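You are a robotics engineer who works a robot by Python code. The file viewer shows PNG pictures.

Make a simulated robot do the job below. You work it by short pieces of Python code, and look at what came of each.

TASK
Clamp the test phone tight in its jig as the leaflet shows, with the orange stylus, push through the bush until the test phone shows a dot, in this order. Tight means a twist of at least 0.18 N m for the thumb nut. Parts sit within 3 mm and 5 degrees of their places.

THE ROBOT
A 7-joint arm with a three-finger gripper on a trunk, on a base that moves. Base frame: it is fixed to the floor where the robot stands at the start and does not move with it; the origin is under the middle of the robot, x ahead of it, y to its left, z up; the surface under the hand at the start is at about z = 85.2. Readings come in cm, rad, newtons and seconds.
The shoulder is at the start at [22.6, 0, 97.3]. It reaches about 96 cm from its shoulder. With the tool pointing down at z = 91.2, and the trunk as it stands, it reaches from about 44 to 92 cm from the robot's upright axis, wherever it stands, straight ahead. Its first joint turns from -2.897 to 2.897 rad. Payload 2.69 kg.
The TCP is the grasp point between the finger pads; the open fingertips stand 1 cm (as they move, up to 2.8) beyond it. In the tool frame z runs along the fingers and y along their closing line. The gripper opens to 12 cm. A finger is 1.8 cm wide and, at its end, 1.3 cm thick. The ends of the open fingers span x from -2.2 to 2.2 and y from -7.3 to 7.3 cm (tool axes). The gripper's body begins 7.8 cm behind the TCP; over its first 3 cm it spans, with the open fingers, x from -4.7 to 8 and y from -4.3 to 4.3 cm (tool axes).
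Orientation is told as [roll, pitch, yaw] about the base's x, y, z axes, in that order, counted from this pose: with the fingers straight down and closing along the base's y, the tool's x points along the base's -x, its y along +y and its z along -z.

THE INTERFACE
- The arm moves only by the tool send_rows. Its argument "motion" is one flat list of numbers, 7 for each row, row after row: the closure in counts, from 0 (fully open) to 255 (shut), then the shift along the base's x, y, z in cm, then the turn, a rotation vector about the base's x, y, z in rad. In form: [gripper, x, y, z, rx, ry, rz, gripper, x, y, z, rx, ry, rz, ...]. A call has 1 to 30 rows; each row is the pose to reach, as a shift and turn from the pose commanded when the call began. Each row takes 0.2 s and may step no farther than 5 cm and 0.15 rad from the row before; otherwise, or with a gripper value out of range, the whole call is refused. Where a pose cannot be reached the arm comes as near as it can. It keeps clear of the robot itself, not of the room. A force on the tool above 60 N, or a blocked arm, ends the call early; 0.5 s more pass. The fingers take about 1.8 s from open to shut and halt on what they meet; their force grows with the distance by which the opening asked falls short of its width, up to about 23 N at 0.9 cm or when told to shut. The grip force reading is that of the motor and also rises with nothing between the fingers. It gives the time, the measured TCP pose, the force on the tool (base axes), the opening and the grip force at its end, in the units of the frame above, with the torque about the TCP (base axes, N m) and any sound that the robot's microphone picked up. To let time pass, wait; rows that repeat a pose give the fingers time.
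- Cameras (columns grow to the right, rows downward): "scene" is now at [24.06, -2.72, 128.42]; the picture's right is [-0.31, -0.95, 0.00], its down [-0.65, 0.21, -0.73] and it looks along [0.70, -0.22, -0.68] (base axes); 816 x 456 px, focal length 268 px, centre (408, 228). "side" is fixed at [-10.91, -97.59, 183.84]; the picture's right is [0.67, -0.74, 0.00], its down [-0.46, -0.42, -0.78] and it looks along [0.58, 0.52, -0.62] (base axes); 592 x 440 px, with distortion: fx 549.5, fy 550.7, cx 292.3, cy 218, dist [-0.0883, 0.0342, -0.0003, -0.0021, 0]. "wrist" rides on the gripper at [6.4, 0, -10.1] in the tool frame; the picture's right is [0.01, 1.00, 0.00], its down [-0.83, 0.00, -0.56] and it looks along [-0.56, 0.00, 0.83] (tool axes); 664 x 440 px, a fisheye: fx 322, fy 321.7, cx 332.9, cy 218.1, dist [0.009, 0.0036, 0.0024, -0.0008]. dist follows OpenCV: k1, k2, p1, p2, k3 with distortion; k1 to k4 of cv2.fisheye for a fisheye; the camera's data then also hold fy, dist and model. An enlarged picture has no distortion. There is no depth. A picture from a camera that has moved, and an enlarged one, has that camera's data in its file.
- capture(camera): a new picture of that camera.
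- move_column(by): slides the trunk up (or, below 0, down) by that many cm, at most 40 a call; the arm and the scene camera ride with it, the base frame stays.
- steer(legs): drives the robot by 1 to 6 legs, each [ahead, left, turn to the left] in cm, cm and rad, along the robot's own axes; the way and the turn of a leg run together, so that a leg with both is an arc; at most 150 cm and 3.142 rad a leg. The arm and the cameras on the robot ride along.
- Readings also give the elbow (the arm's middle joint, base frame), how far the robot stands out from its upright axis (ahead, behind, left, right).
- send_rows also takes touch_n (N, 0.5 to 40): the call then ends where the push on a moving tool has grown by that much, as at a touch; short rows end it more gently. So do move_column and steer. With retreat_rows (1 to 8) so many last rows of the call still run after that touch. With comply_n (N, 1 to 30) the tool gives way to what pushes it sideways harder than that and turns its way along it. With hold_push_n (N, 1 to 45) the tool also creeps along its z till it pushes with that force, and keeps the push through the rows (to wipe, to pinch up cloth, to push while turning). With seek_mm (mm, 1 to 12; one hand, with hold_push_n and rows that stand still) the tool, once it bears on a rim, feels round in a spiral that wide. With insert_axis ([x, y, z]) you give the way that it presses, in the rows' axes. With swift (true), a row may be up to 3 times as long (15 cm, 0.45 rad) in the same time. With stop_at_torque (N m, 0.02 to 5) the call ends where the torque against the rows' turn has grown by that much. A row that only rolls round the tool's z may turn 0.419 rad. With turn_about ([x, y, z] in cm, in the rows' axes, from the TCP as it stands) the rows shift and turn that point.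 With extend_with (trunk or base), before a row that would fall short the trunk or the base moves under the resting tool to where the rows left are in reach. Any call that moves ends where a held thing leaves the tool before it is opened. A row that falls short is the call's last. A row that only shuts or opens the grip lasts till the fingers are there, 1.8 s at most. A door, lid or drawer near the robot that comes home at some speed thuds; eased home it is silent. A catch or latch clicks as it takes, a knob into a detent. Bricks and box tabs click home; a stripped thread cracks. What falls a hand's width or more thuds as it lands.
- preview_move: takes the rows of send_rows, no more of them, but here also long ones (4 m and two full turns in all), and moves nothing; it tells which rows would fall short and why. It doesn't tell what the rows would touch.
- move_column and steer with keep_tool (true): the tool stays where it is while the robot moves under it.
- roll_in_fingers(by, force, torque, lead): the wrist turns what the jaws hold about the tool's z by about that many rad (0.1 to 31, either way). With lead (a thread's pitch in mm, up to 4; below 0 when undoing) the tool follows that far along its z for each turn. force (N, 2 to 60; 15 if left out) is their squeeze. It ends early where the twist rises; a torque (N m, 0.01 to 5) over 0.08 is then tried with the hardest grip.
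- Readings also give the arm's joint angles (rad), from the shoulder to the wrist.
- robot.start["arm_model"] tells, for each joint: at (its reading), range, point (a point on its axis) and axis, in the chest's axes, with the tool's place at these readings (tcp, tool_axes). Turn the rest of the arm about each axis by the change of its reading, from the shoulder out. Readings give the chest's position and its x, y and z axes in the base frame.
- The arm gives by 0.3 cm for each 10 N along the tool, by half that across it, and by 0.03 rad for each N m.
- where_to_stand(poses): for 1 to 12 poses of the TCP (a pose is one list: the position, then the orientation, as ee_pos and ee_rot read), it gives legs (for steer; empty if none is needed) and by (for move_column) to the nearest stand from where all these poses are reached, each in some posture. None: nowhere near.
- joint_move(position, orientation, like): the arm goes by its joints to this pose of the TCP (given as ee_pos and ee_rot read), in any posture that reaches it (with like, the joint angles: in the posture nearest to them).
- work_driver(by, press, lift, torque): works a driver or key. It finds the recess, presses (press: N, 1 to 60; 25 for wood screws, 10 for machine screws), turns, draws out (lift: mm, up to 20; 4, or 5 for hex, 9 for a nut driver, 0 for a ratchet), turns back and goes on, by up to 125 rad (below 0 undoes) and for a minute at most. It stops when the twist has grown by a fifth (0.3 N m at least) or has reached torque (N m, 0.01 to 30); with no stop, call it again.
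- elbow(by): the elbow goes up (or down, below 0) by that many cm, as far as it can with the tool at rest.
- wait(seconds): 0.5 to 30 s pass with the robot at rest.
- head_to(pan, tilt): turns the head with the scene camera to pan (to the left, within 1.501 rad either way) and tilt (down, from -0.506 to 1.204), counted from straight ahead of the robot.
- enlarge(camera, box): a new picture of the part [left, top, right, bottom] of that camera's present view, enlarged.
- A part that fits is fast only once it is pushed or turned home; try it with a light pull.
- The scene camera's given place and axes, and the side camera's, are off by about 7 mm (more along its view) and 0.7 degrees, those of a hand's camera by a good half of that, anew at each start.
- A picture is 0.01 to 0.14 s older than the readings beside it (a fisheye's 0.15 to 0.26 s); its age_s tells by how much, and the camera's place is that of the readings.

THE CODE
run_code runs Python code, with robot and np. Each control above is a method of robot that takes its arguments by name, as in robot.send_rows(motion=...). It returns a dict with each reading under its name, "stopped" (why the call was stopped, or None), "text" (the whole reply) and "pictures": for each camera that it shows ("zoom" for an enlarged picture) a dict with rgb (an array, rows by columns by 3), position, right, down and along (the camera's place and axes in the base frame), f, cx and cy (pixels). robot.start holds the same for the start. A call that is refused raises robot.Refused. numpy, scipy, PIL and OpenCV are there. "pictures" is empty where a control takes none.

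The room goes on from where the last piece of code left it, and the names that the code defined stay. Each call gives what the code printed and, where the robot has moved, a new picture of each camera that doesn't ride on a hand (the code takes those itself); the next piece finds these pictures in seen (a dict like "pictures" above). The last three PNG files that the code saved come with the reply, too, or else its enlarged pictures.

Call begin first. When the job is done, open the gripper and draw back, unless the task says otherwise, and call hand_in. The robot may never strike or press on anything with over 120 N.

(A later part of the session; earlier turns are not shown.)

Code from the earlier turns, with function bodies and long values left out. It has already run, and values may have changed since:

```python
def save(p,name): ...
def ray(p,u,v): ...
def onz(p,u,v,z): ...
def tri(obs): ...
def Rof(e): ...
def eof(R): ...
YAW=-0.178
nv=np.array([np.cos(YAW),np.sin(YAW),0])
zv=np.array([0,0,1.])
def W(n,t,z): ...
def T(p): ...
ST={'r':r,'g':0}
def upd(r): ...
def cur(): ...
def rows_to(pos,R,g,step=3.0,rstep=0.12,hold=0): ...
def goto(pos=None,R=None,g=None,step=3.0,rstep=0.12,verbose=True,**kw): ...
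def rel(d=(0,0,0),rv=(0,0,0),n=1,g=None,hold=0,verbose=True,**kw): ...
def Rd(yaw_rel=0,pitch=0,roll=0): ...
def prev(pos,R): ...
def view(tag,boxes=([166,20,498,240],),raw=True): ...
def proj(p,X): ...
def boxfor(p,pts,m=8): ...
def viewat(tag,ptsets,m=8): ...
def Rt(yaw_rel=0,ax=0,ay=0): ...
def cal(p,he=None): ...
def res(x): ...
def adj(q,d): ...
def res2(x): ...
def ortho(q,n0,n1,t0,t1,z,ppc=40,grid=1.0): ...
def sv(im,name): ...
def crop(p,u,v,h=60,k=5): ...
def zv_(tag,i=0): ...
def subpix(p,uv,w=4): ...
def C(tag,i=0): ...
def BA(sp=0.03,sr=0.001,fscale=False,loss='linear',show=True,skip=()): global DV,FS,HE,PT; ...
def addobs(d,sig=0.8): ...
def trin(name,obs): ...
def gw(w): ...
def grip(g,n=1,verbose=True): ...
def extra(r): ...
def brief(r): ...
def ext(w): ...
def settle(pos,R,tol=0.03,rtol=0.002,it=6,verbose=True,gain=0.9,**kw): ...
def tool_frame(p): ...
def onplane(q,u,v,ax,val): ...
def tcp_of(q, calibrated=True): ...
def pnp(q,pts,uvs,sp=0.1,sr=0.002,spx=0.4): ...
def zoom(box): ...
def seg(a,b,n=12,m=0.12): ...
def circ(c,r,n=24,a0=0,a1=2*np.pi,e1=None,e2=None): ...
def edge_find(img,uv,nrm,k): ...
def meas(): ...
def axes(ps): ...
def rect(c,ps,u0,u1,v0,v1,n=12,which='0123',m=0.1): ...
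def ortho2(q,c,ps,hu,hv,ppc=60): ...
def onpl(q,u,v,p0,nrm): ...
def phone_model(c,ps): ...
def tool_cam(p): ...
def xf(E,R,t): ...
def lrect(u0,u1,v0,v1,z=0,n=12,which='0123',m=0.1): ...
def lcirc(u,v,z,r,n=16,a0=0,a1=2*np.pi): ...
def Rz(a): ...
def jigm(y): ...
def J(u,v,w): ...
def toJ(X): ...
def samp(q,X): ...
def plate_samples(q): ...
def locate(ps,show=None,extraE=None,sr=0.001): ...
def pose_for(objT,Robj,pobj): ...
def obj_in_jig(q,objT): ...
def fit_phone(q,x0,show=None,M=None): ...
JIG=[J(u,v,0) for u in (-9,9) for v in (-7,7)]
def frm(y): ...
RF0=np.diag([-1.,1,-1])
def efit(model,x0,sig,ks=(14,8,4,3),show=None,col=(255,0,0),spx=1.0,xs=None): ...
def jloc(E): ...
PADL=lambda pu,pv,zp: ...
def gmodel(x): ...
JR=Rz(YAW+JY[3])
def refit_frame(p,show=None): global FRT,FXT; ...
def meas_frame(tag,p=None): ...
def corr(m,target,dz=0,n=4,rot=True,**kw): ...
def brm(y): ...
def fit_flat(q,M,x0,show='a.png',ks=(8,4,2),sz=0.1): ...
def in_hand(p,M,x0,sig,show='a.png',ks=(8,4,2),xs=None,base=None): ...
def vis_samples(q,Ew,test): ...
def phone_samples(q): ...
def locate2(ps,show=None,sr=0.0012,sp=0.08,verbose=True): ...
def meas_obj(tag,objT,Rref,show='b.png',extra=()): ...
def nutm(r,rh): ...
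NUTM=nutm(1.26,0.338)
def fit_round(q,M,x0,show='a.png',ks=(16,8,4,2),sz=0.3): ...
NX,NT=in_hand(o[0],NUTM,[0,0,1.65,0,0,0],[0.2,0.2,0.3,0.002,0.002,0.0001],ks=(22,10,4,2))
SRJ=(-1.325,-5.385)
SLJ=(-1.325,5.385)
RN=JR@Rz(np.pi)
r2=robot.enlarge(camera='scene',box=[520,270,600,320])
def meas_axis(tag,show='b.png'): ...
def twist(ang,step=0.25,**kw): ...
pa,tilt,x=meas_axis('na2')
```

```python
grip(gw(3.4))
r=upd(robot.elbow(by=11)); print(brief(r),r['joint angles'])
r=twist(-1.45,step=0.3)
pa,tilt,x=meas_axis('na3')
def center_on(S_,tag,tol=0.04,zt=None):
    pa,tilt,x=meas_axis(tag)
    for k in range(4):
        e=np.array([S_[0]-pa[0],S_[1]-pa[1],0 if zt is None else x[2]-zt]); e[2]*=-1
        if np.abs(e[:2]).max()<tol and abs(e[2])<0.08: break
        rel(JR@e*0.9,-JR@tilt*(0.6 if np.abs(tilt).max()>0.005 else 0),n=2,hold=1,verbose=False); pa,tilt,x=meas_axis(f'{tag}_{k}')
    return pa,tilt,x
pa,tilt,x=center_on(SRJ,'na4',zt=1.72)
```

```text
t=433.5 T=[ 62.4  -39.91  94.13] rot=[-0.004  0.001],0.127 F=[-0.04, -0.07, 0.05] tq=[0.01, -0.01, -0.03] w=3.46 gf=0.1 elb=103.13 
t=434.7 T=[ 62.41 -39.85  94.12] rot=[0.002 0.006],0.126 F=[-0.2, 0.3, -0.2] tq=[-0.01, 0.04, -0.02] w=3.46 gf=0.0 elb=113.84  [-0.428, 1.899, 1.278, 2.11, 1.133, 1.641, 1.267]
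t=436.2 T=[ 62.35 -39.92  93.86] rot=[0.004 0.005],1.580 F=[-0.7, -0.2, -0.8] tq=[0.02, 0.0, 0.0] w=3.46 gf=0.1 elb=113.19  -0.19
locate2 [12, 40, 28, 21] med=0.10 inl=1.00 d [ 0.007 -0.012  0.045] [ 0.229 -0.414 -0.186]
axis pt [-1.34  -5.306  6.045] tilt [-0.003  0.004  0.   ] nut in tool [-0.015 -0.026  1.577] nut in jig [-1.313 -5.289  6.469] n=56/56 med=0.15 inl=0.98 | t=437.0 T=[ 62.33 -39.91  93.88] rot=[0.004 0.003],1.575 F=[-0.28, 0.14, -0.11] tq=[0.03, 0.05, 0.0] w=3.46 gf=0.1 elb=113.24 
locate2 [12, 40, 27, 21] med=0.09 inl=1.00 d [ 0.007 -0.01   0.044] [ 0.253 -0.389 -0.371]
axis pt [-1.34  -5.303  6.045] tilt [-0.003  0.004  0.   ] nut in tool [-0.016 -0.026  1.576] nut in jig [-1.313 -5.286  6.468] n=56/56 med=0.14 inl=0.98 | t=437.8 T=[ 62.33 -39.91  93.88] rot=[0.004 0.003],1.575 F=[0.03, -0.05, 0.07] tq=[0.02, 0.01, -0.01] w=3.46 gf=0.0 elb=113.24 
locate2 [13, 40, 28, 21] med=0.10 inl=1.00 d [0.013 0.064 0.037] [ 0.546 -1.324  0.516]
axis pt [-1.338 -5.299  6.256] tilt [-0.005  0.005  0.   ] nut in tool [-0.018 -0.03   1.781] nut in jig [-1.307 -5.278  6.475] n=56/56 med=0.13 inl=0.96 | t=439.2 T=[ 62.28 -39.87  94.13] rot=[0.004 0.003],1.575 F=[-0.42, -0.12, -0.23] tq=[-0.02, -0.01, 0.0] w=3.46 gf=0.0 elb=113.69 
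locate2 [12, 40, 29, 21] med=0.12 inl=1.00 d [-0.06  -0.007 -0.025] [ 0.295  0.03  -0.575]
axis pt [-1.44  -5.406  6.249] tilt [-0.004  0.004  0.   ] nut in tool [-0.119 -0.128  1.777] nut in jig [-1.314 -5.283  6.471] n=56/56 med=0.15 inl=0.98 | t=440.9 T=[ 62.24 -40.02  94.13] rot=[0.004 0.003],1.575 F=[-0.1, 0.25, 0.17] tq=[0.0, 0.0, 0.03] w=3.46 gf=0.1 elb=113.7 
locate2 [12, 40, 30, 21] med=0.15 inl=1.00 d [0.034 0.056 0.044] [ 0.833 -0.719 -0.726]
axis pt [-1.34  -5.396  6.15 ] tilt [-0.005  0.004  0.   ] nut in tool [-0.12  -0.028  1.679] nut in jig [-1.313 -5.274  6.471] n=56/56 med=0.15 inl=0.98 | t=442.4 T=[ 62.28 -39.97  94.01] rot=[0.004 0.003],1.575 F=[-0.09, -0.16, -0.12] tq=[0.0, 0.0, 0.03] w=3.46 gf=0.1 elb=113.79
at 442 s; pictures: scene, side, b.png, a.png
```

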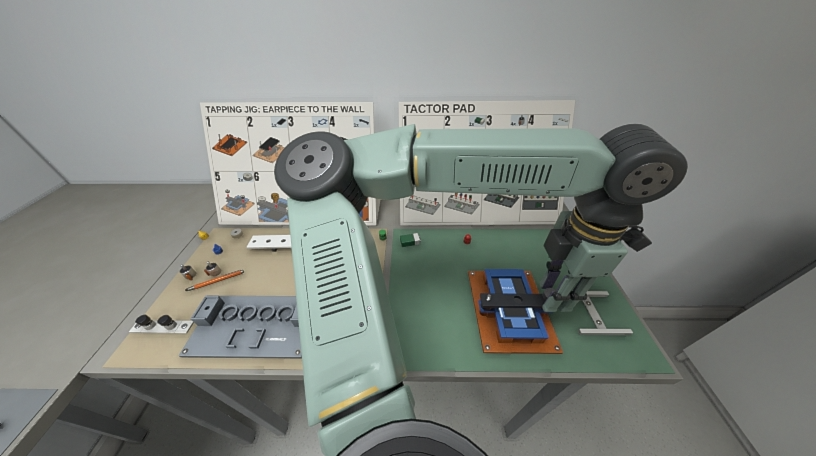

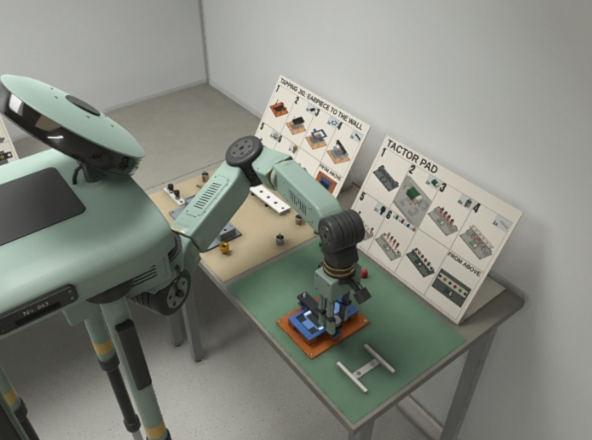

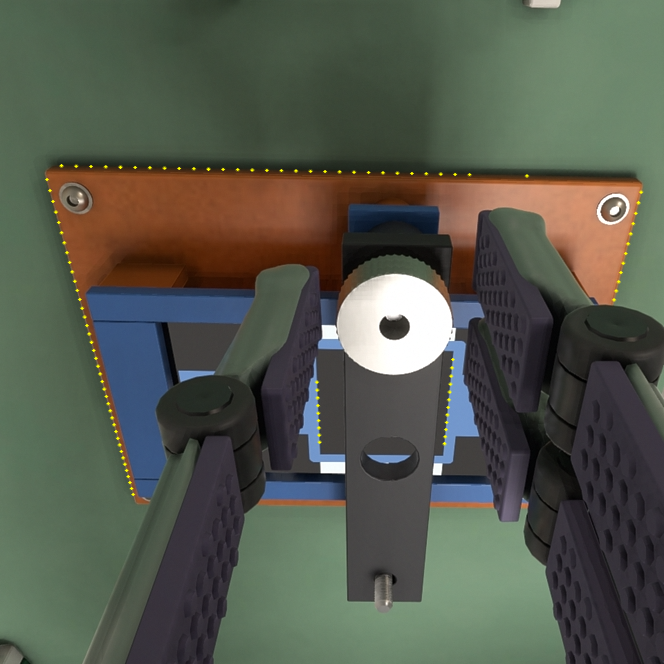

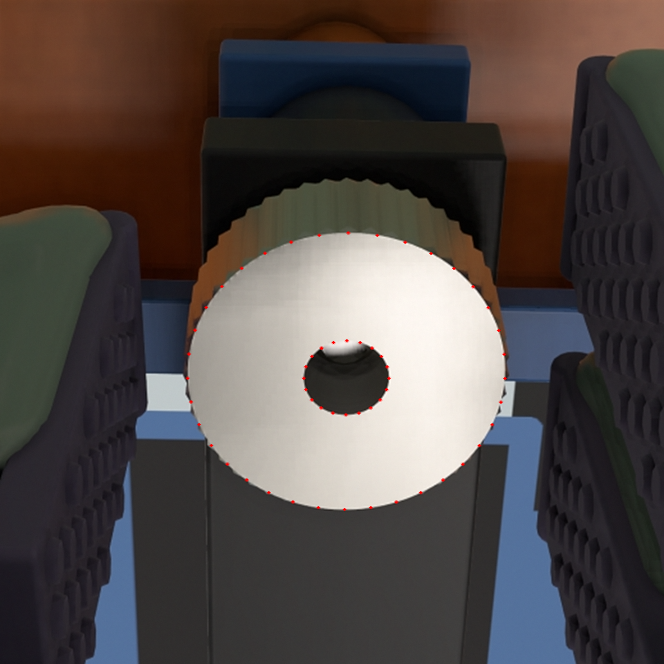

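```python
def nut_tool(show='a.png'):
    upd(robot.wait(seconds=0.6)); p=zoom([275,130,395,250]); qt=tool_cam(p)
    x,info=efit(lambda x:[(qt,xf(NUTM,RF0,x[:3]))],[0,0,1.65],[0.3,0.3,0.4],ks=(25,12,5,2),show=show)
    tp,R=tcp_of(cal(p)); print('nut in tool',x,info,'nut z in jig',round(toJ(tp+R@x)[2],2)); return x,R
def center_nut(zt=1.72,tol=0.045,it=4):
    x,R=nut_tool()
    for k in range(it):
        e=x-[0,0,zt]
        if np.abs(e[:2]).max()<tol and abs(e[2])<0.08: break
        tilt=np.cross(-zv,R[:,2])
        rel(R@e*0.9,-tilt*(0.6 if np.abs(tilt).max()>0.006 else 0),n=2,hold=1,verbose=False); x,R=nut_tool()
    return x
center_nut()
r=upd(robot.roll_in_fingers(by=12,force=12,torque=0.06,lead=1.0)); print(r['text'])
ST['g']=gw(r['width'])
nut_tool()
```

```text
nut in tool [-0.121 -0.028  1.678] n=56/56 med=0.15 inl=0.96 nut z in jig 6.42
nut in tool [-0.022  0.072  1.679] n=56/56 med=0.14 inl=0.96 nut z in jig 6.42
nut in tool [-0.021  0.073  1.678] n=56/56 med=0.13 inl=0.96 nut z in jig 6.42
nut in tool [-0.021 -0.03   1.777] n=55/56 med=0.17 inl=0.96 nut z in jig 6.49
t: 485.7
ee_pos: [54.28, -50.35, 93.9]
ee_rot: [-0.013, 0.005, -1.182]
contact_force: [0.4, -0.2, 0.0]
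mean force: [-0.31, 0.27, 0.05]
torque: [0.02, 0.02, -0.03]
width: 3.81
grip_force: 0.1
joint angles: [-0.328, 1.62, 1.147, 2.117, 1.286, 1.895, 2.295]
elbow: [66.38, -18.43, 104.72]
trunk travel left (down, up): [-58.9, 2.4]
robot x, y, heading: [8.23, -16.7, -0.178]
stands out: [64.1, 30.6, 30.6, 30.6]
chest position: [20.51, -18.87, 101.66]
chest axes: [[0.9841, -0.1774, 0.0], [0.1774, 0.9841, 0.0], [0.0, 0.0, 1.0]]
head pan, tilt: [0.002, 0.75]
fingers rolled: 12.008
strokes: 5
nut in tool [0.014 0.053 1.763] n=56/56 med=0.26 inl=0.93 nut z in jig 6.29
at 486 s; pictures: scene, side, a.png
```

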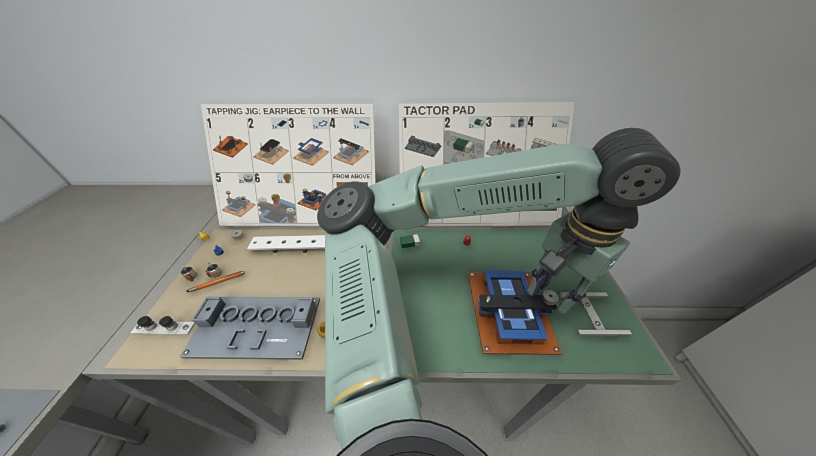

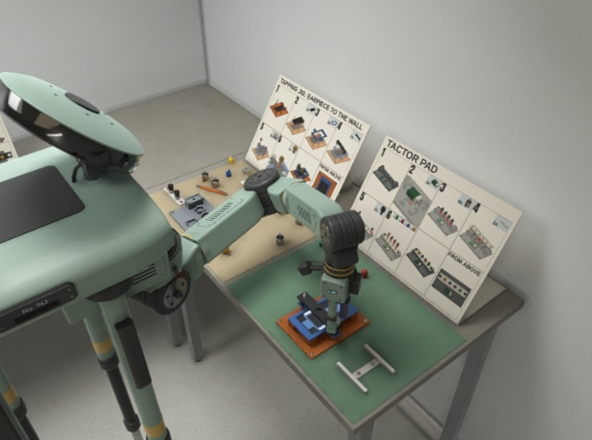

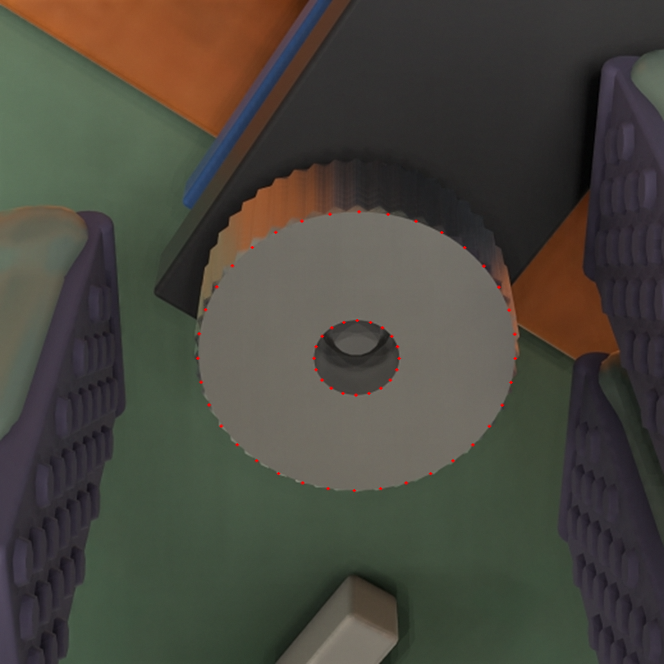

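```python
def reset_hand(yaw_rel,elb=114):
    e=ST['r']['elbow'][2]
    if e<elb-3: r=upd(robot.elbow(by=elb-e))
    _,R=cur(); y0=eof(R)[2]-YAW
    j7=ST['r']['joint angles'][6]
    dy=(yaw_rel-y0+np.pi)%(2*np.pi)-np.pi
    if j7-dy>2.9: dy+=2*np.pi
    if j7-dy<-2.9: dy-=2*np.pi
    if abs(dy)>0.05: twist(-dy,step=0.3)
    _,R=cur(); tilt=np.cross(-zv,R[:,2])
    if np.abs(tilt).max()>0.005: rel((0,0,0),-tilt*0.8,n=2,hold=1,turn_about=[0,0,-2.0])
reset_hand(np.pi/2); center_nut()
r=upd(robot.roll_in_fingers(by=16,force=12,torque=0.06,lead=1.0)); print(brief(r),r['joint angles'])
ST['g']=gw(r['width'])
nut_tool()
r2=robot.enlarge(camera='side',box=[300,290,370,350]); save(r2['pictures']['zoom'],'c.png')
```

```text
t=489.7 T=[ 62.32 -39.92  93.93] rot=[-0.008  0.005],1.577 F=[0.6, 0.2, -0.2] tq=[-0.01, 0.0, -0.04] w=3.81 gf=0.1 elb=114.92  -0.183
t=490.4 T=[ 62.3  -39.93  93.91] rot=[-0.001  0.005],1.571 F=[-0.8, 0.6, -0.6] tq=[0.01, 0.0, -0.04] w=3.81 gf=0.1 elb=114.54 
nut in tool [-0.058 -0.027  1.792] n=56/56 med=0.14 inl=0.96 nut z in jig 6.23
nut in tool [-0.06   0.077  1.689] n=53/56 med=0.15 inl=0.96 nut z in jig 6.34
nut in tool [ 0.039 -0.027  1.796] n=56/56 med=0.14 inl=0.96 nut z in jig 6.16
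t=537.1 T=[ 62.34 -39.84  93.7 ] rot=[-0.007 -0.002],1.068 F=[0.2, 0.0, -0.11] tq=[0.01, 0.02, 0.08] w=3.81 gf=0.1 elb=113.89 fingers rolled: 9.303 | strokes: 6 | stopped: the twist at the wrist rose to the torque asked for [-0.433, 1.894, 1.297, 2.133, 1.161, 1.618, 0.318]
nut in tool [0.047 0.052 1.716] n=56/56 med=0.21 inl=0.96 nut z in jig 5.99
at 538 s; pictures: scene, side, a.png, c.png
```

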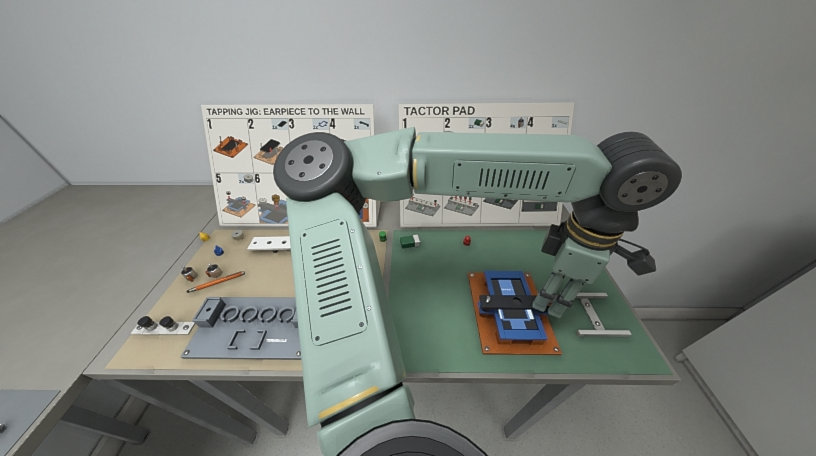

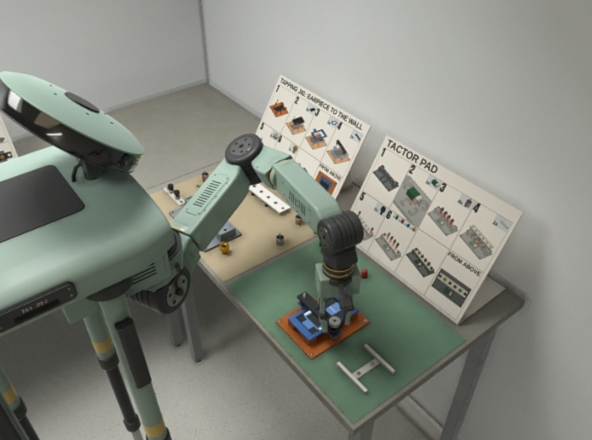

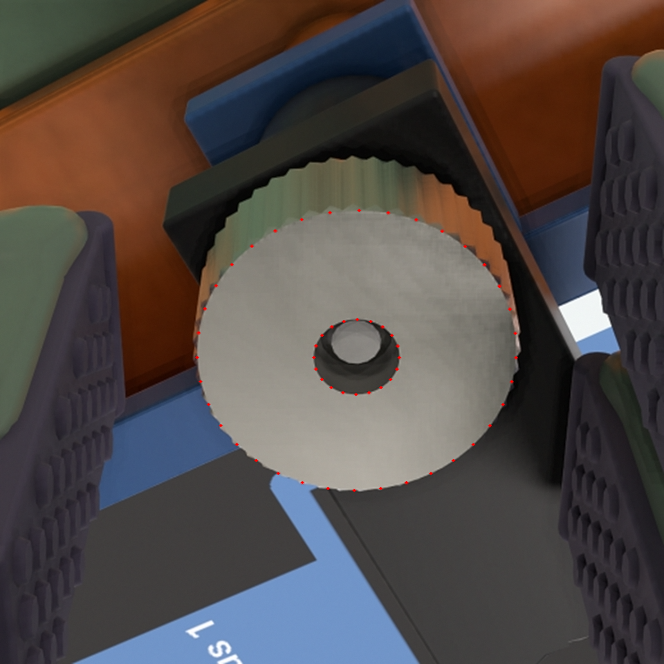

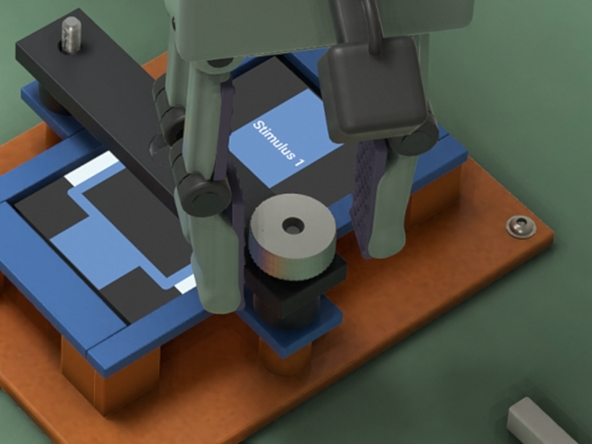

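```python
r=rel(7*zv,n=8,touch_n=5)
goto(W(68,-15,102),Rd(np.pi/2),g=gw(5))
goto(W(76,15,102),Rd(np.pi/2))
print(prev(W(83.3,27.5,88.3),Rd(np.pi/2))['text'])
goto(W(83,27,96),Rd(np.pi/2))
o=view('nl0',boxes=([270,60,400,190],)); save(o[0],'a.png'); save(o[1],'b.png'); print(ST['r']['text'])
```

```text
t=541.0 T=[ 62.36 -39.95 100.6 ] rot=[-0.007 -0.001],1.068 F=[0.0, 0.1, -0.6] tq=[0.02, -0.01, -0.02] w=3.81 gf=0.0 elb=117.02 
t=543.2 T=[ 67.85 -14.87 101.97] rot=[ 0.002 -0.001],1.569 F=[-0.4, -1.3, -0.1] tq=[0.0, -0.02, -0.02] w=5.0 gf=0.0 elb=114.4 
t=545.9 T=[ 76.09  15.01 101.96] rot=[0.004 0.005],1.569 F=[-0.2, 0.3, -0.4] tq=[0.02, 0.0, 0.02] w=5.0 gf=0.0 elb=113.83 
every row is in reach
t=547.5 T=[83.08 26.92 96.01] rot=[-0.003  0.   ],1.572 F=[-0.2, -0.7, 0.8] tq=[0.0, 0.0, -0.03] w=5.0 gf=0.1 elb=110.58 
t: 548.3
ee_pos: [86.52, 11.77, 96.05]
ee_rot: [-0.005, -0.004, 1.391]
contact_force: [0.1, -0.7, -0.9]
mean force: [-0.13, -0.17, 0.19]
torque: [0.01, 0.03, 0.02]
width: 5.0
grip_force: 0.0
joint angles: [-1.194, 1.808, 1.438, 0.951, 1.452, 1.81, 1.782]
elbow: [51.65, 7.23, 110.61]
trunk travel left (down, up): [-59.4, 1.9]
robot x, y, heading: [8.23, -16.7, -0.178]
stands out: [76.6, 30.6, 46.7, 30.6]
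chest position: [20.43, -18.98, 101.68]
chest axes: [[0.9841, -0.1774, 0.0], [0.1774, 0.9841, 0.0], [0.0, 0.0, 1.0]]
head pan, tilt: [0.002, 0.75]
at 548 s; pictures: scene, side, a.png, b.png
```

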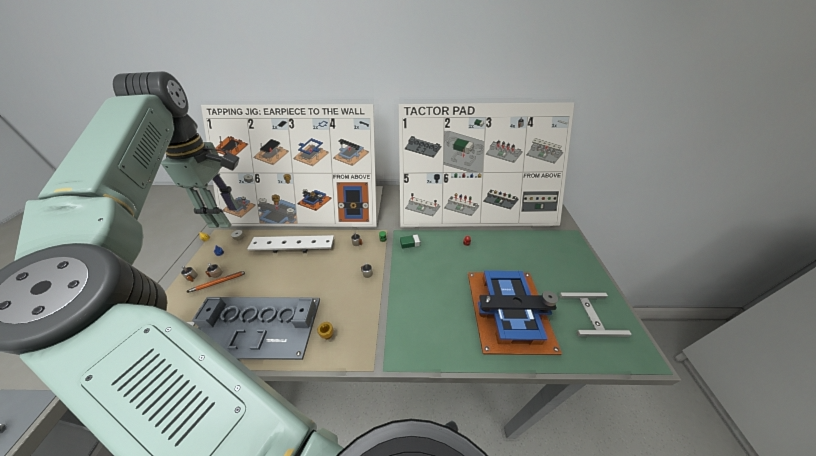

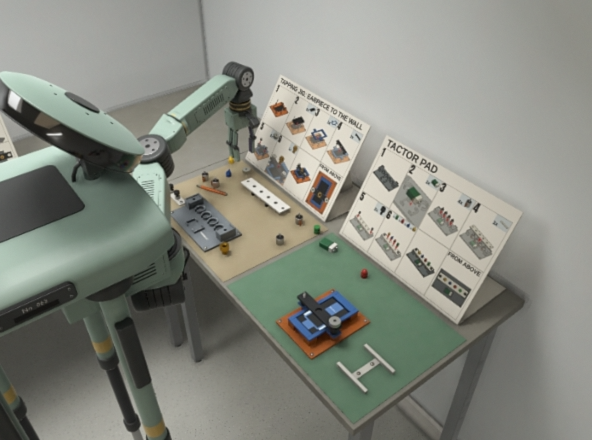

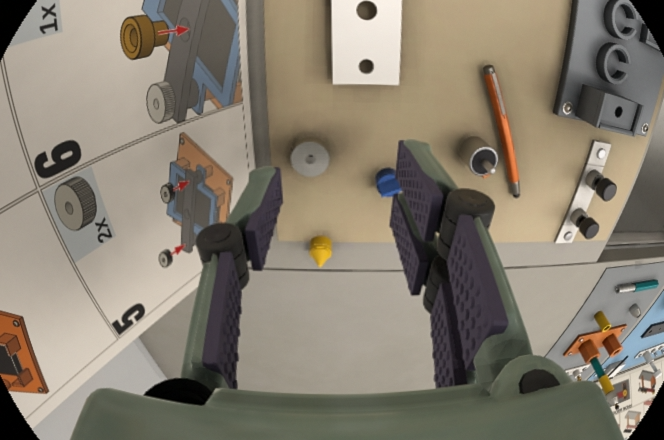

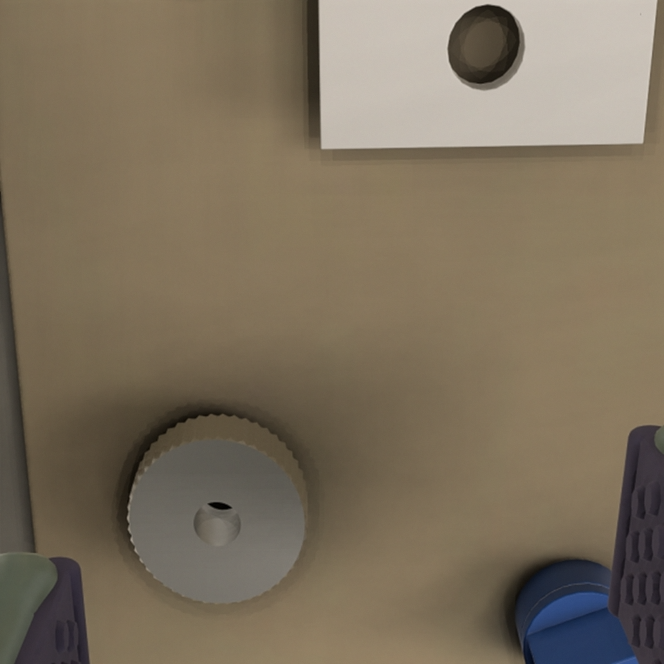

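```python
q=cal(o[1]); qr=cal(o[0])
n0=onz(q,217,522,86.66); x,tp,R=fit_round(q,NUTM,T(n0),sz=0.05); NL0=x.copy()
print('leaflet foot',[T(onz(qr,u,v,85.5)) for u,v in [(248,100),(253,160)]])
print('blue base left edge',T(onz(q,516,620,85.5)),'white corner',T(onz(q,321,149,87)))
print('yellow',T(onz(qr,321,244,85.6)))
for uv in [(489,66),(517,197)]: print('stylus',T(onz(qr,*uv,85.7)))
```

```text
obj [84.701 28.66  86.752] n=56/56 med=0.27 inl=0.77 | obj in tool [-1.734 -1.692  9.475] tcp z 96.21 [-0.003 -0.005  1.571]
leaflet foot [array([88.828, 24.747, 85.5  ]), array([88.912, 29.151, 85.5  ])]
blue base left edge [80.08  30.836 85.5  ] white corner [83.218 23.596 87.   ]
yellow [84.151 36.648 85.6  ]
stylus [72.874 21.817 85.7  ]
stylus [67.964 31.861 85.7  ]
at 548 s; pictures: a.png
```

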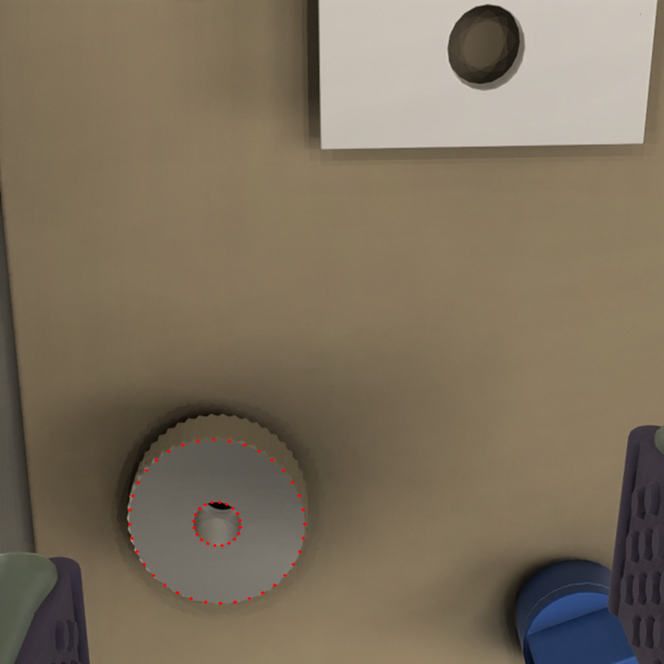

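```python
G=W(NL0[0],NL0[1],0); RL=Rd(1.7)
print(prev(G+zv*88.3,RL)['text'])
goto(G+zv*94,RL,g=gw(3.7),step=1)
goto(G+zv*90.3,RL,step=0.7,touch_n=4)
o=viewat('nl1',[[W(*NL0)+W(a_,b_,0) for a_ in (-2.4,2.4) for b_ in (-2.4,2.4)]]); q=cal(o[1]); x,tp,R=fit_round(q,NUTM,NL0,ks=(25,12,5,2)); save(o[0],'b.png')
```

```text
every row is in reach
t=549.5 T=[84.79 28.86 93.9 ] rot=[-0.001  0.003],1.705 F=[0.7, 0.4, -0.2] tq=[-0.01, -0.03, 0.0] w=3.73 gf=0.1 elb=109.53 
t=551.4 T=[84.62 28.51 90.58] rot=[-0.001  0.001],1.703 F=[0.6, -0.1, 0.5] tq=[0.05, -0.01, -0.02] w=3.73 gf=0.0 elb=107.7 
obj [84.646 28.566 86.904] n=56/56 med=0.58 inl=0.73 | obj in tool [-0.137 -0.137  3.713] tcp z 90.62 [-0.002  0.001  1.705]
at 552 s; pictures: scene, side, a.png, b.png
```

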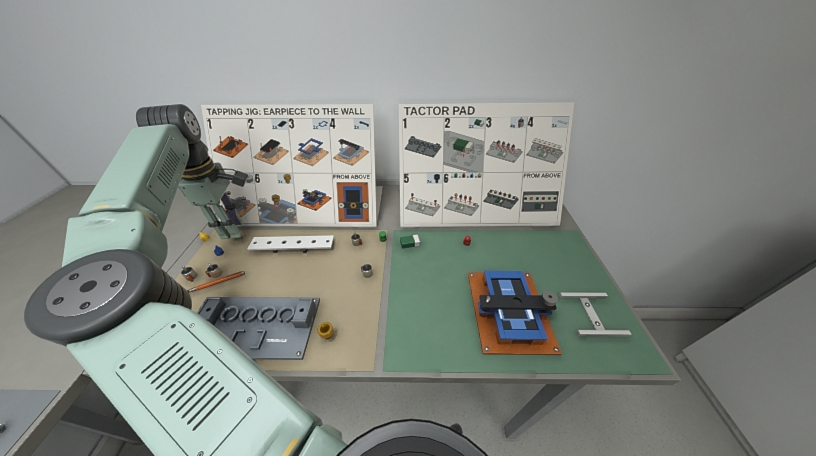

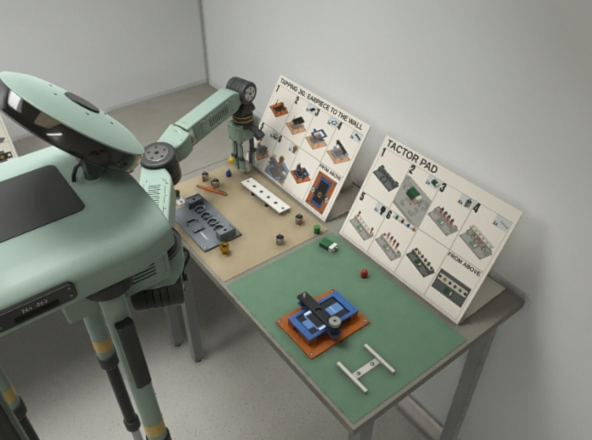

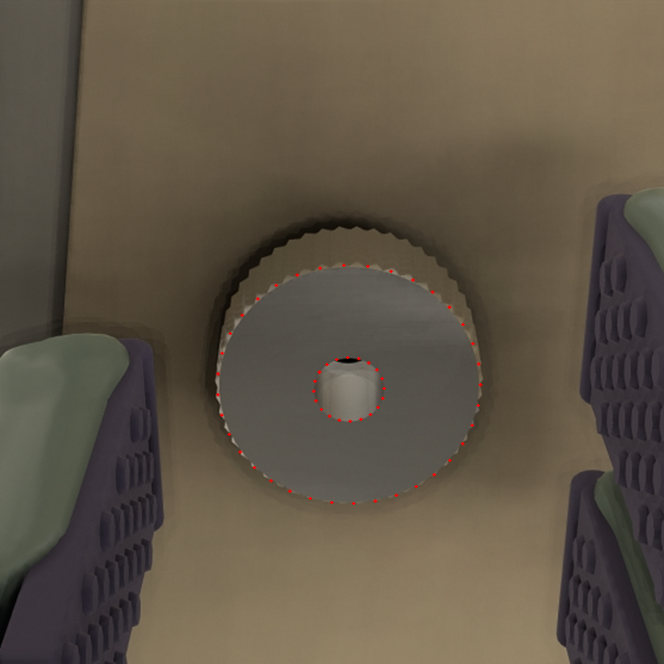

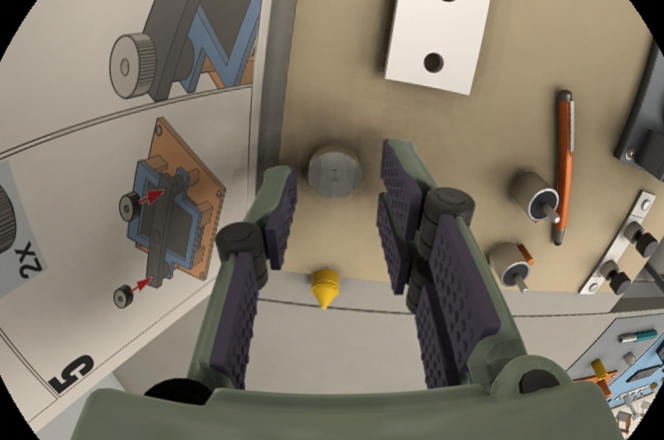

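```python
X=onz(q,349,389,86.68); e=R.T@(X-tp); print(e)
r=rel(R[:,0]*e[0]+R[:,1]*e[1]+(88.4-tp[2])*zv,n=10,touch_n=4)
for k in range(3):
    upd(robot.wait(seconds=0.6)); p=zoom([275,130,395,250]); q=cal(p); tp,R=tcp_of(q)
    x,info=efit(lambda x:[(q,xf(nutm(x[3],0.338),np.eye(3),W(*x[:3])))],np.r_[T(tp+R[:,2]*1.7)[:2],86.68,1.26],[0.3,0.3,0.01,0.03],ks=(25,12,5,2),show='b.png'); e=R.T@(W(*x[:3])-tp); print(x,info,e,tp[2])
    if np.abs(e[:2]).max()<0.06: break
    rel(R[:,0]*e[0]*0.9+R[:,1]*e[1]*0.9,n=2,hold=1,touch_n=4,verbose=False)
grip(gw(3.0)); grip(gw(2.3)); r=grip(gw(1.4),n=3)
r=rel((0,0,1.5),n=6); r=rel(8*zv-2*nv,n=6)
o=view('nlh0',boxes=([275,130,395,250],),raw=False)
NX,NT=in_hand(o[0],NUTM,[0,0,1.7,0,0,0],[0.2,0.2,0.3,0.002,0.002,0.0001],ks=(22,10,4,2)); print(brief(ST['r']))
```

```text
[-0.244 -0.13   3.937]
t=554.6 T=[84.72 28.84 88.27] rot=[-0.001  0.003],1.705 F=[0.2, 0.2, 0.0] tq=[-0.02, -0.01, -0.03] w=3.73 gf=0.0 elb=106.82 
[84.67  28.625 86.681  1.262] n=56/56 med=0.37 inl=0.82 [0.095 0.052 1.519] 88.19960846569937
[84.712 28.839 86.681  1.271] n=55/56 med=0.51 inl=0.78 [-0.016 -0.013  1.595] 88.27684498417891
t=557.4 T=[84.77 28.67 88.22] rot=[-0.001  0.003],1.703 F=[0.11, -0.09, -0.28] tq=[0.0, -0.03, -0.01] w=3.01 gf=0.2 elb=106.72 
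t=558.4 T=[84.76 28.67 88.22] rot=[-0.001  0.003],1.703 F=[-0.13, 0.08, -0.12] tq=[0.0, -0.02, 0.0] w=2.52 gf=4.1 elb=106.72 
t=559.4 T=[84.77 28.67 88.22] rot=[-0.001  0.003],1.703 F=[0.01, 0.24, 0.01] tq=[-0.01, 0.04, 0.01] w=2.52 gf=21.1 elb=106.72 
t=560.9 T=[84.7  28.74 89.7 ] rot=[-0.001  0.003],1.705 F=[0.6, 0.7, -0.2] tq=[-0.01, 0.0, 0.01] w=2.52 gf=21.8 elb=107.4 
t=562.4 T=[82.86 28.72 97.79] rot=[-0.001  0.003],1.703 F=[0.3, -0.5, -0.4] tq=[-0.02, 0.0, 0.02] w=2.52 gf=21.2 elb=111.52 
in hand [ 0.056  0.026  1.499 -0.    -0.    -0.   ] n=56/56 med=0.16 inl=0.86 [0.009 0.002 0.015 0.002 0.002 0.   ]
t=563.2 T=[82.79 28.72 97.68] rot=[-0.001  0.003],1.703 F=[-0.27, -0.01, -0.05] tq=[0.01, -0.02, 0.02] w=2.52 gf=21.1 elb=111.52
at 563 s; pictures: scene, side, b.png, a.png
```

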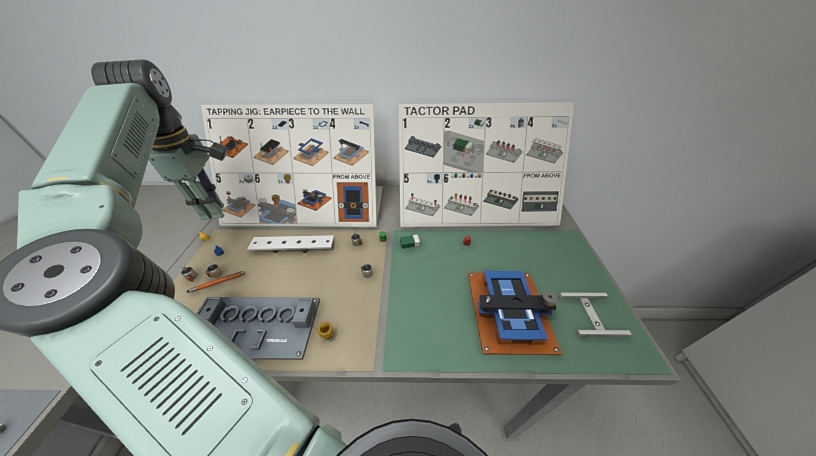

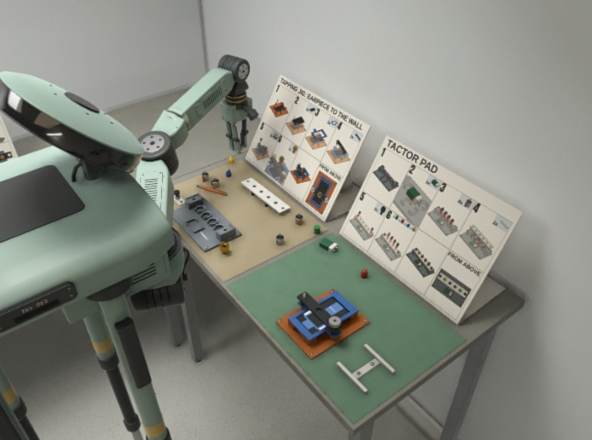

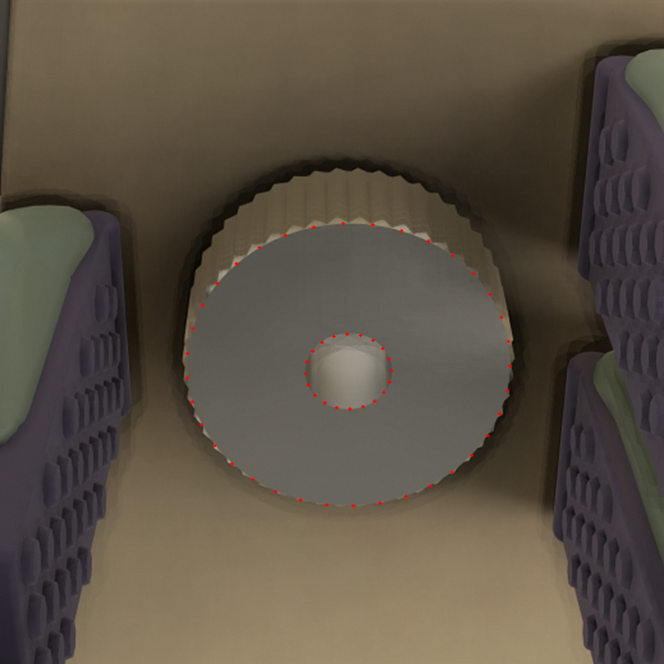

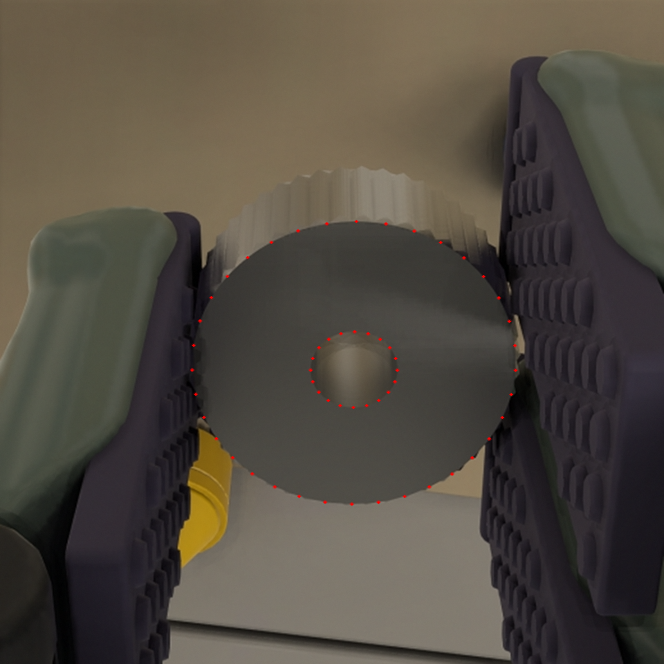

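```python
RN=JR@Rz(np.pi)
pf,Rf=pose_for(NT,RN,J(*SLJ,5.83+1.4)); print(T(pf),eof(Rf))
goto(W(74,12,103),Rd(2.0),step=3)
goto(W(66,-15,103),Rd(2.8),step=3)
goto(pf+zv*4,Rf,step=2)
goto(pf+zv*1.0,Rf,step=0.5,touch_n=3)
m,q=meas_obj('nlh1',NT,RN)
r=corr(m,SLJ,dz=7.55-m[0][2],n=6,touch_n=3)
m,q=meas_obj('nlh2',NT,RN)
for k in range(4):
    if np.hypot(m[0][0]-SLJ[0],m[0][1]-SLJ[1])<0.045: break
    r=corr(m,SLJ,dz=0,n=2,rot=False,hold=1,touch_n=3); m,q=meas_obj(f'nlh3{k}',NT,RN)
p=zoom([275,130,395,250]); NX2,NT2=in_hand(p,NUTM,NX,[0.2,0.2,0.3,0.002,0.002,0.0001],ks=(10,4,2))
r2=robot.enlarge(camera='scene',box=[455,270,535,320]); save(r2['pictures']['zoom'],'c.png')
```

```text
[ 62.404 -29.149  94.6  ] [-0.     0.     2.949]
t=565.1 T=[ 73.92  12.01 103.07] rot=[ 0.007 -0.006],1.994 F=[-0.7, -0.2, 0.1] tq=[0.01, -0.04, 0.0] w=2.52 gf=21.5 elb=115.1 
t=567.5 T=[ 66.12 -15.04 103.11] rot=[-0.006  0.002],2.799 F=[-0.1, -0.2, 0.0] tq=[0.04, 0.01, 0.0] w=2.52 gf=21.3 elb=118.7 
t=569.5 T=[ 62.21 -28.98  98.64] rot=[ 0.003 -0.002],3.129 F=[0.1, 0.1, 0.1] tq=[-0.04, -0.01, -0.01] w=2.52 gf=21.1 elb=117.15 
t=571.2 T=[ 62.62 -29.43  95.47] rot=[0. 0.],3.130 F=[0.2, 0.0, -0.1] tq=[-0.02, -0.01, 0.04] w=2.52 gf=21.2 elb=115.78 
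locate2 [11, 30, 25, 22] med=0.07 inl=1.00 d [ 0.087 -0.042 -0.102] [ 0.107 -0.998 -0.804]
obj in jig [-1.205  5.107  8.16 ] [-0.     0.002  0.002] | t=572.0 T=[ 62.61 -29.44  95.48] rot=[0.002 0.002],3.130 F=[-0.03, 0.09, -0.08] tq=[0.03, -0.02, -0.03] w=2.52 gf=20.6 elb=115.78 
t=573.5 T=[ 62.26 -28.97  94.79] rot=[0.002 0.   ],3.130 F=[-0.1, 0.8, 0.0] tq=[0.02, -0.07, 0.01] w=2.52 gf=21.5 elb=115.53 
locate2 [12, 30, 27, 22] med=0.07 inl=1.00 d [ 0.078 -0.102  0.023] [ 0.036 -0.027  0.269]
obj in jig [-1.407  5.511  7.441] [-0.     0.001  0.002] | t=574.3 T=[ 62.26 -28.97  94.79] rot=[0.002 0.002],3.130 F=[0.06, -0.32, -0.35] tq=[-0.01, -0.02, -0.03] w=2.52 gf=21.9 elb=115.53 
t=575.1 T=[ 62.4  -29.04  94.87] rot=[0.002 0.   ],3.128 F=[-1.1, -0.3, -0.1] tq=[-0.03, -0.01, 0.02] w=2.52 gf=20.8 elb=115.45 
locate2 [11, 30, 27, 22] med=0.08 inl=1.00 d [-0.027 -0.118 -0.041] [0.395 0.124 0.748]
obj in jig [-1.301  5.367  7.532] [-0.001  0.002  0.002] | t=575.9 T=[ 62.4  -29.04  94.87] rot=[0.002 0.002],3.130 F=[0.16, -0.01, -0.09] tq=[0.01, -0.01, -0.02] w=2.52 gf=20.8 elb=115.47 
in hand [ 0.056  0.026  1.507 -0.    -0.    -0.   ] n=56/56 med=0.12 inl=0.98 [0.008 0.002 0.015 0.002 0.002 0.   ]
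at 576 s; pictures: scene, side, b.png, a.png, c.png
```

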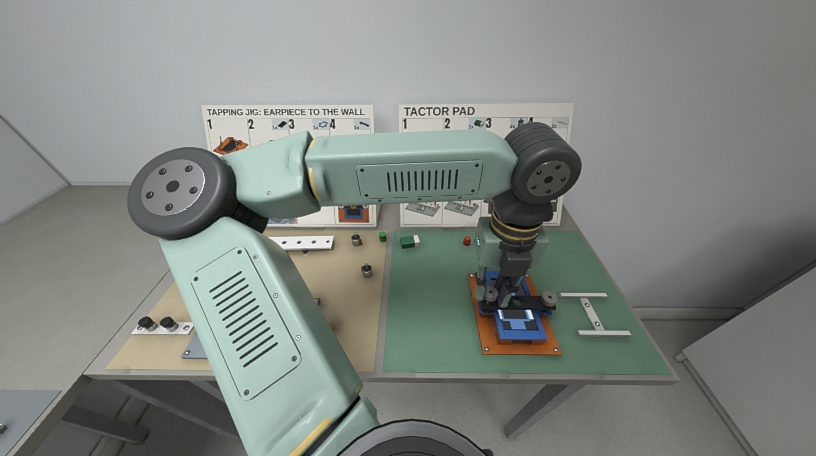

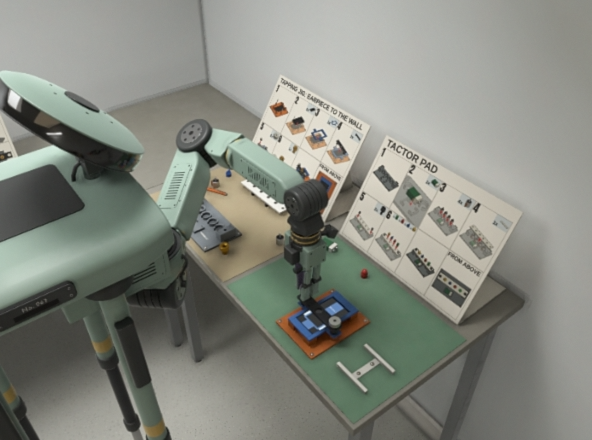

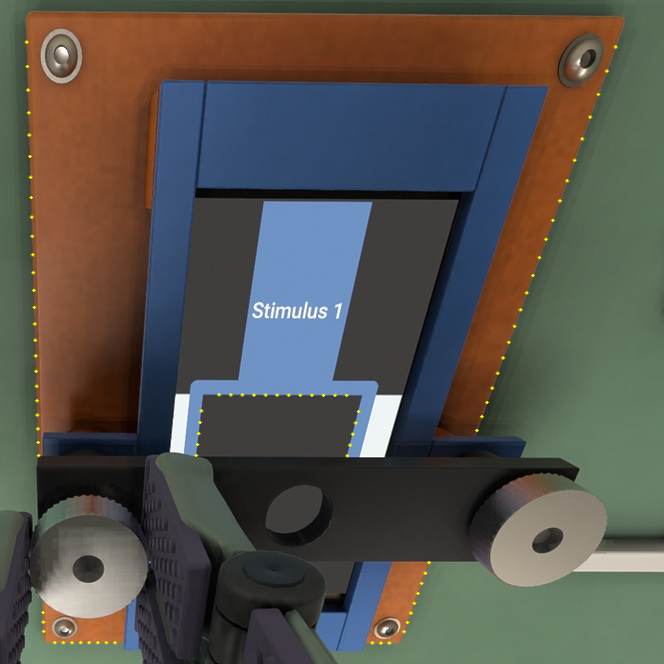

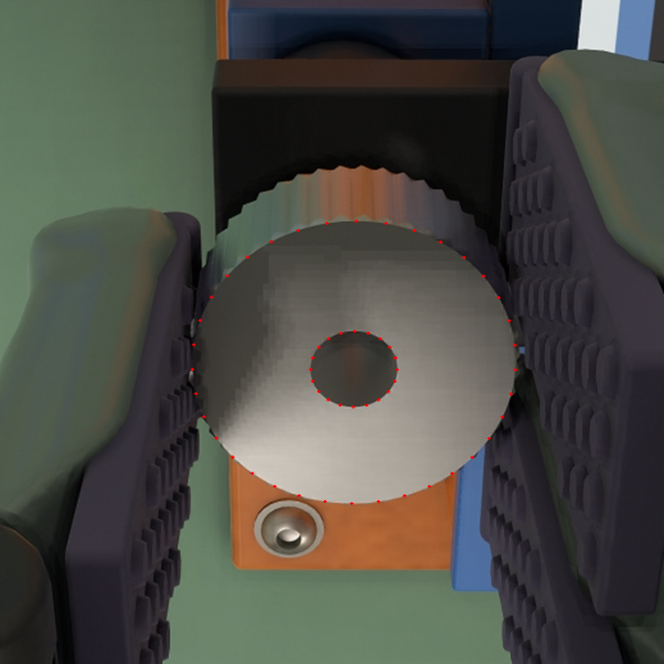

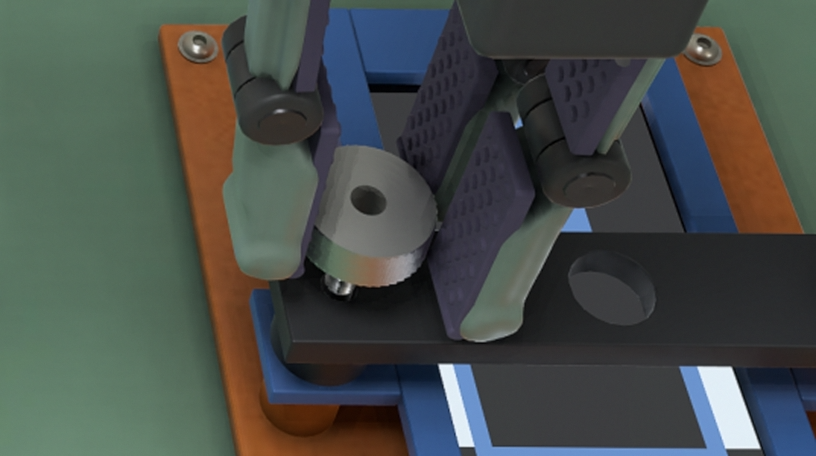

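```python
r=rel(-1.25*zv,n=30,touch_n=3)
m,q=meas_obj('nlh4',NT,RN)
p=zoom([275,130,395,250]); NX2,NT2=in_hand(p,NUTM,NX,[0.2,0.2,0.3,0.02,0.02,0.0001],ks=(10,4,2))
```

```text
t=581.4 T=[ 62.42 -29.11  93.82] rot=[-0.001  0.   ],3.128 F=[0.2, 1.0, 0.1] tq=[0.1, 0.01, -0.01] w=2.52 gf=21.5 elb=115.55 stopped in row 25: the force on the tool changed by as much as was asked; the commanded pose now lies on the row's line, as far along as the tool got
locate2 [11, 9, 29, 29, 21] med=0.11 inl=1.00 d [ 0.063 -0.052 -0.09 ] [ 0.784 -0.633  0.609]
obj in jig [-1.318  5.385  6.491] [0.002 0.002 0.002] | t=582.2 T=[ 62.42 -29.11  93.82] rot=[-0.001  0.   ],3.128 F=[-0.06, 1.09, 0.05] tq=[0.1, 0.01, -0.01] w=2.52 gf=20.7 elb=115.55 
in hand [ 0.046  0.027  1.522 -0.003  0.001 -0.   ] n=56/56 med=0.07 inl=0.96 [0.012 0.002 0.022 0.005 0.005 0.   ]
at 582 s; pictures: scene, side, b.png, a.png
```

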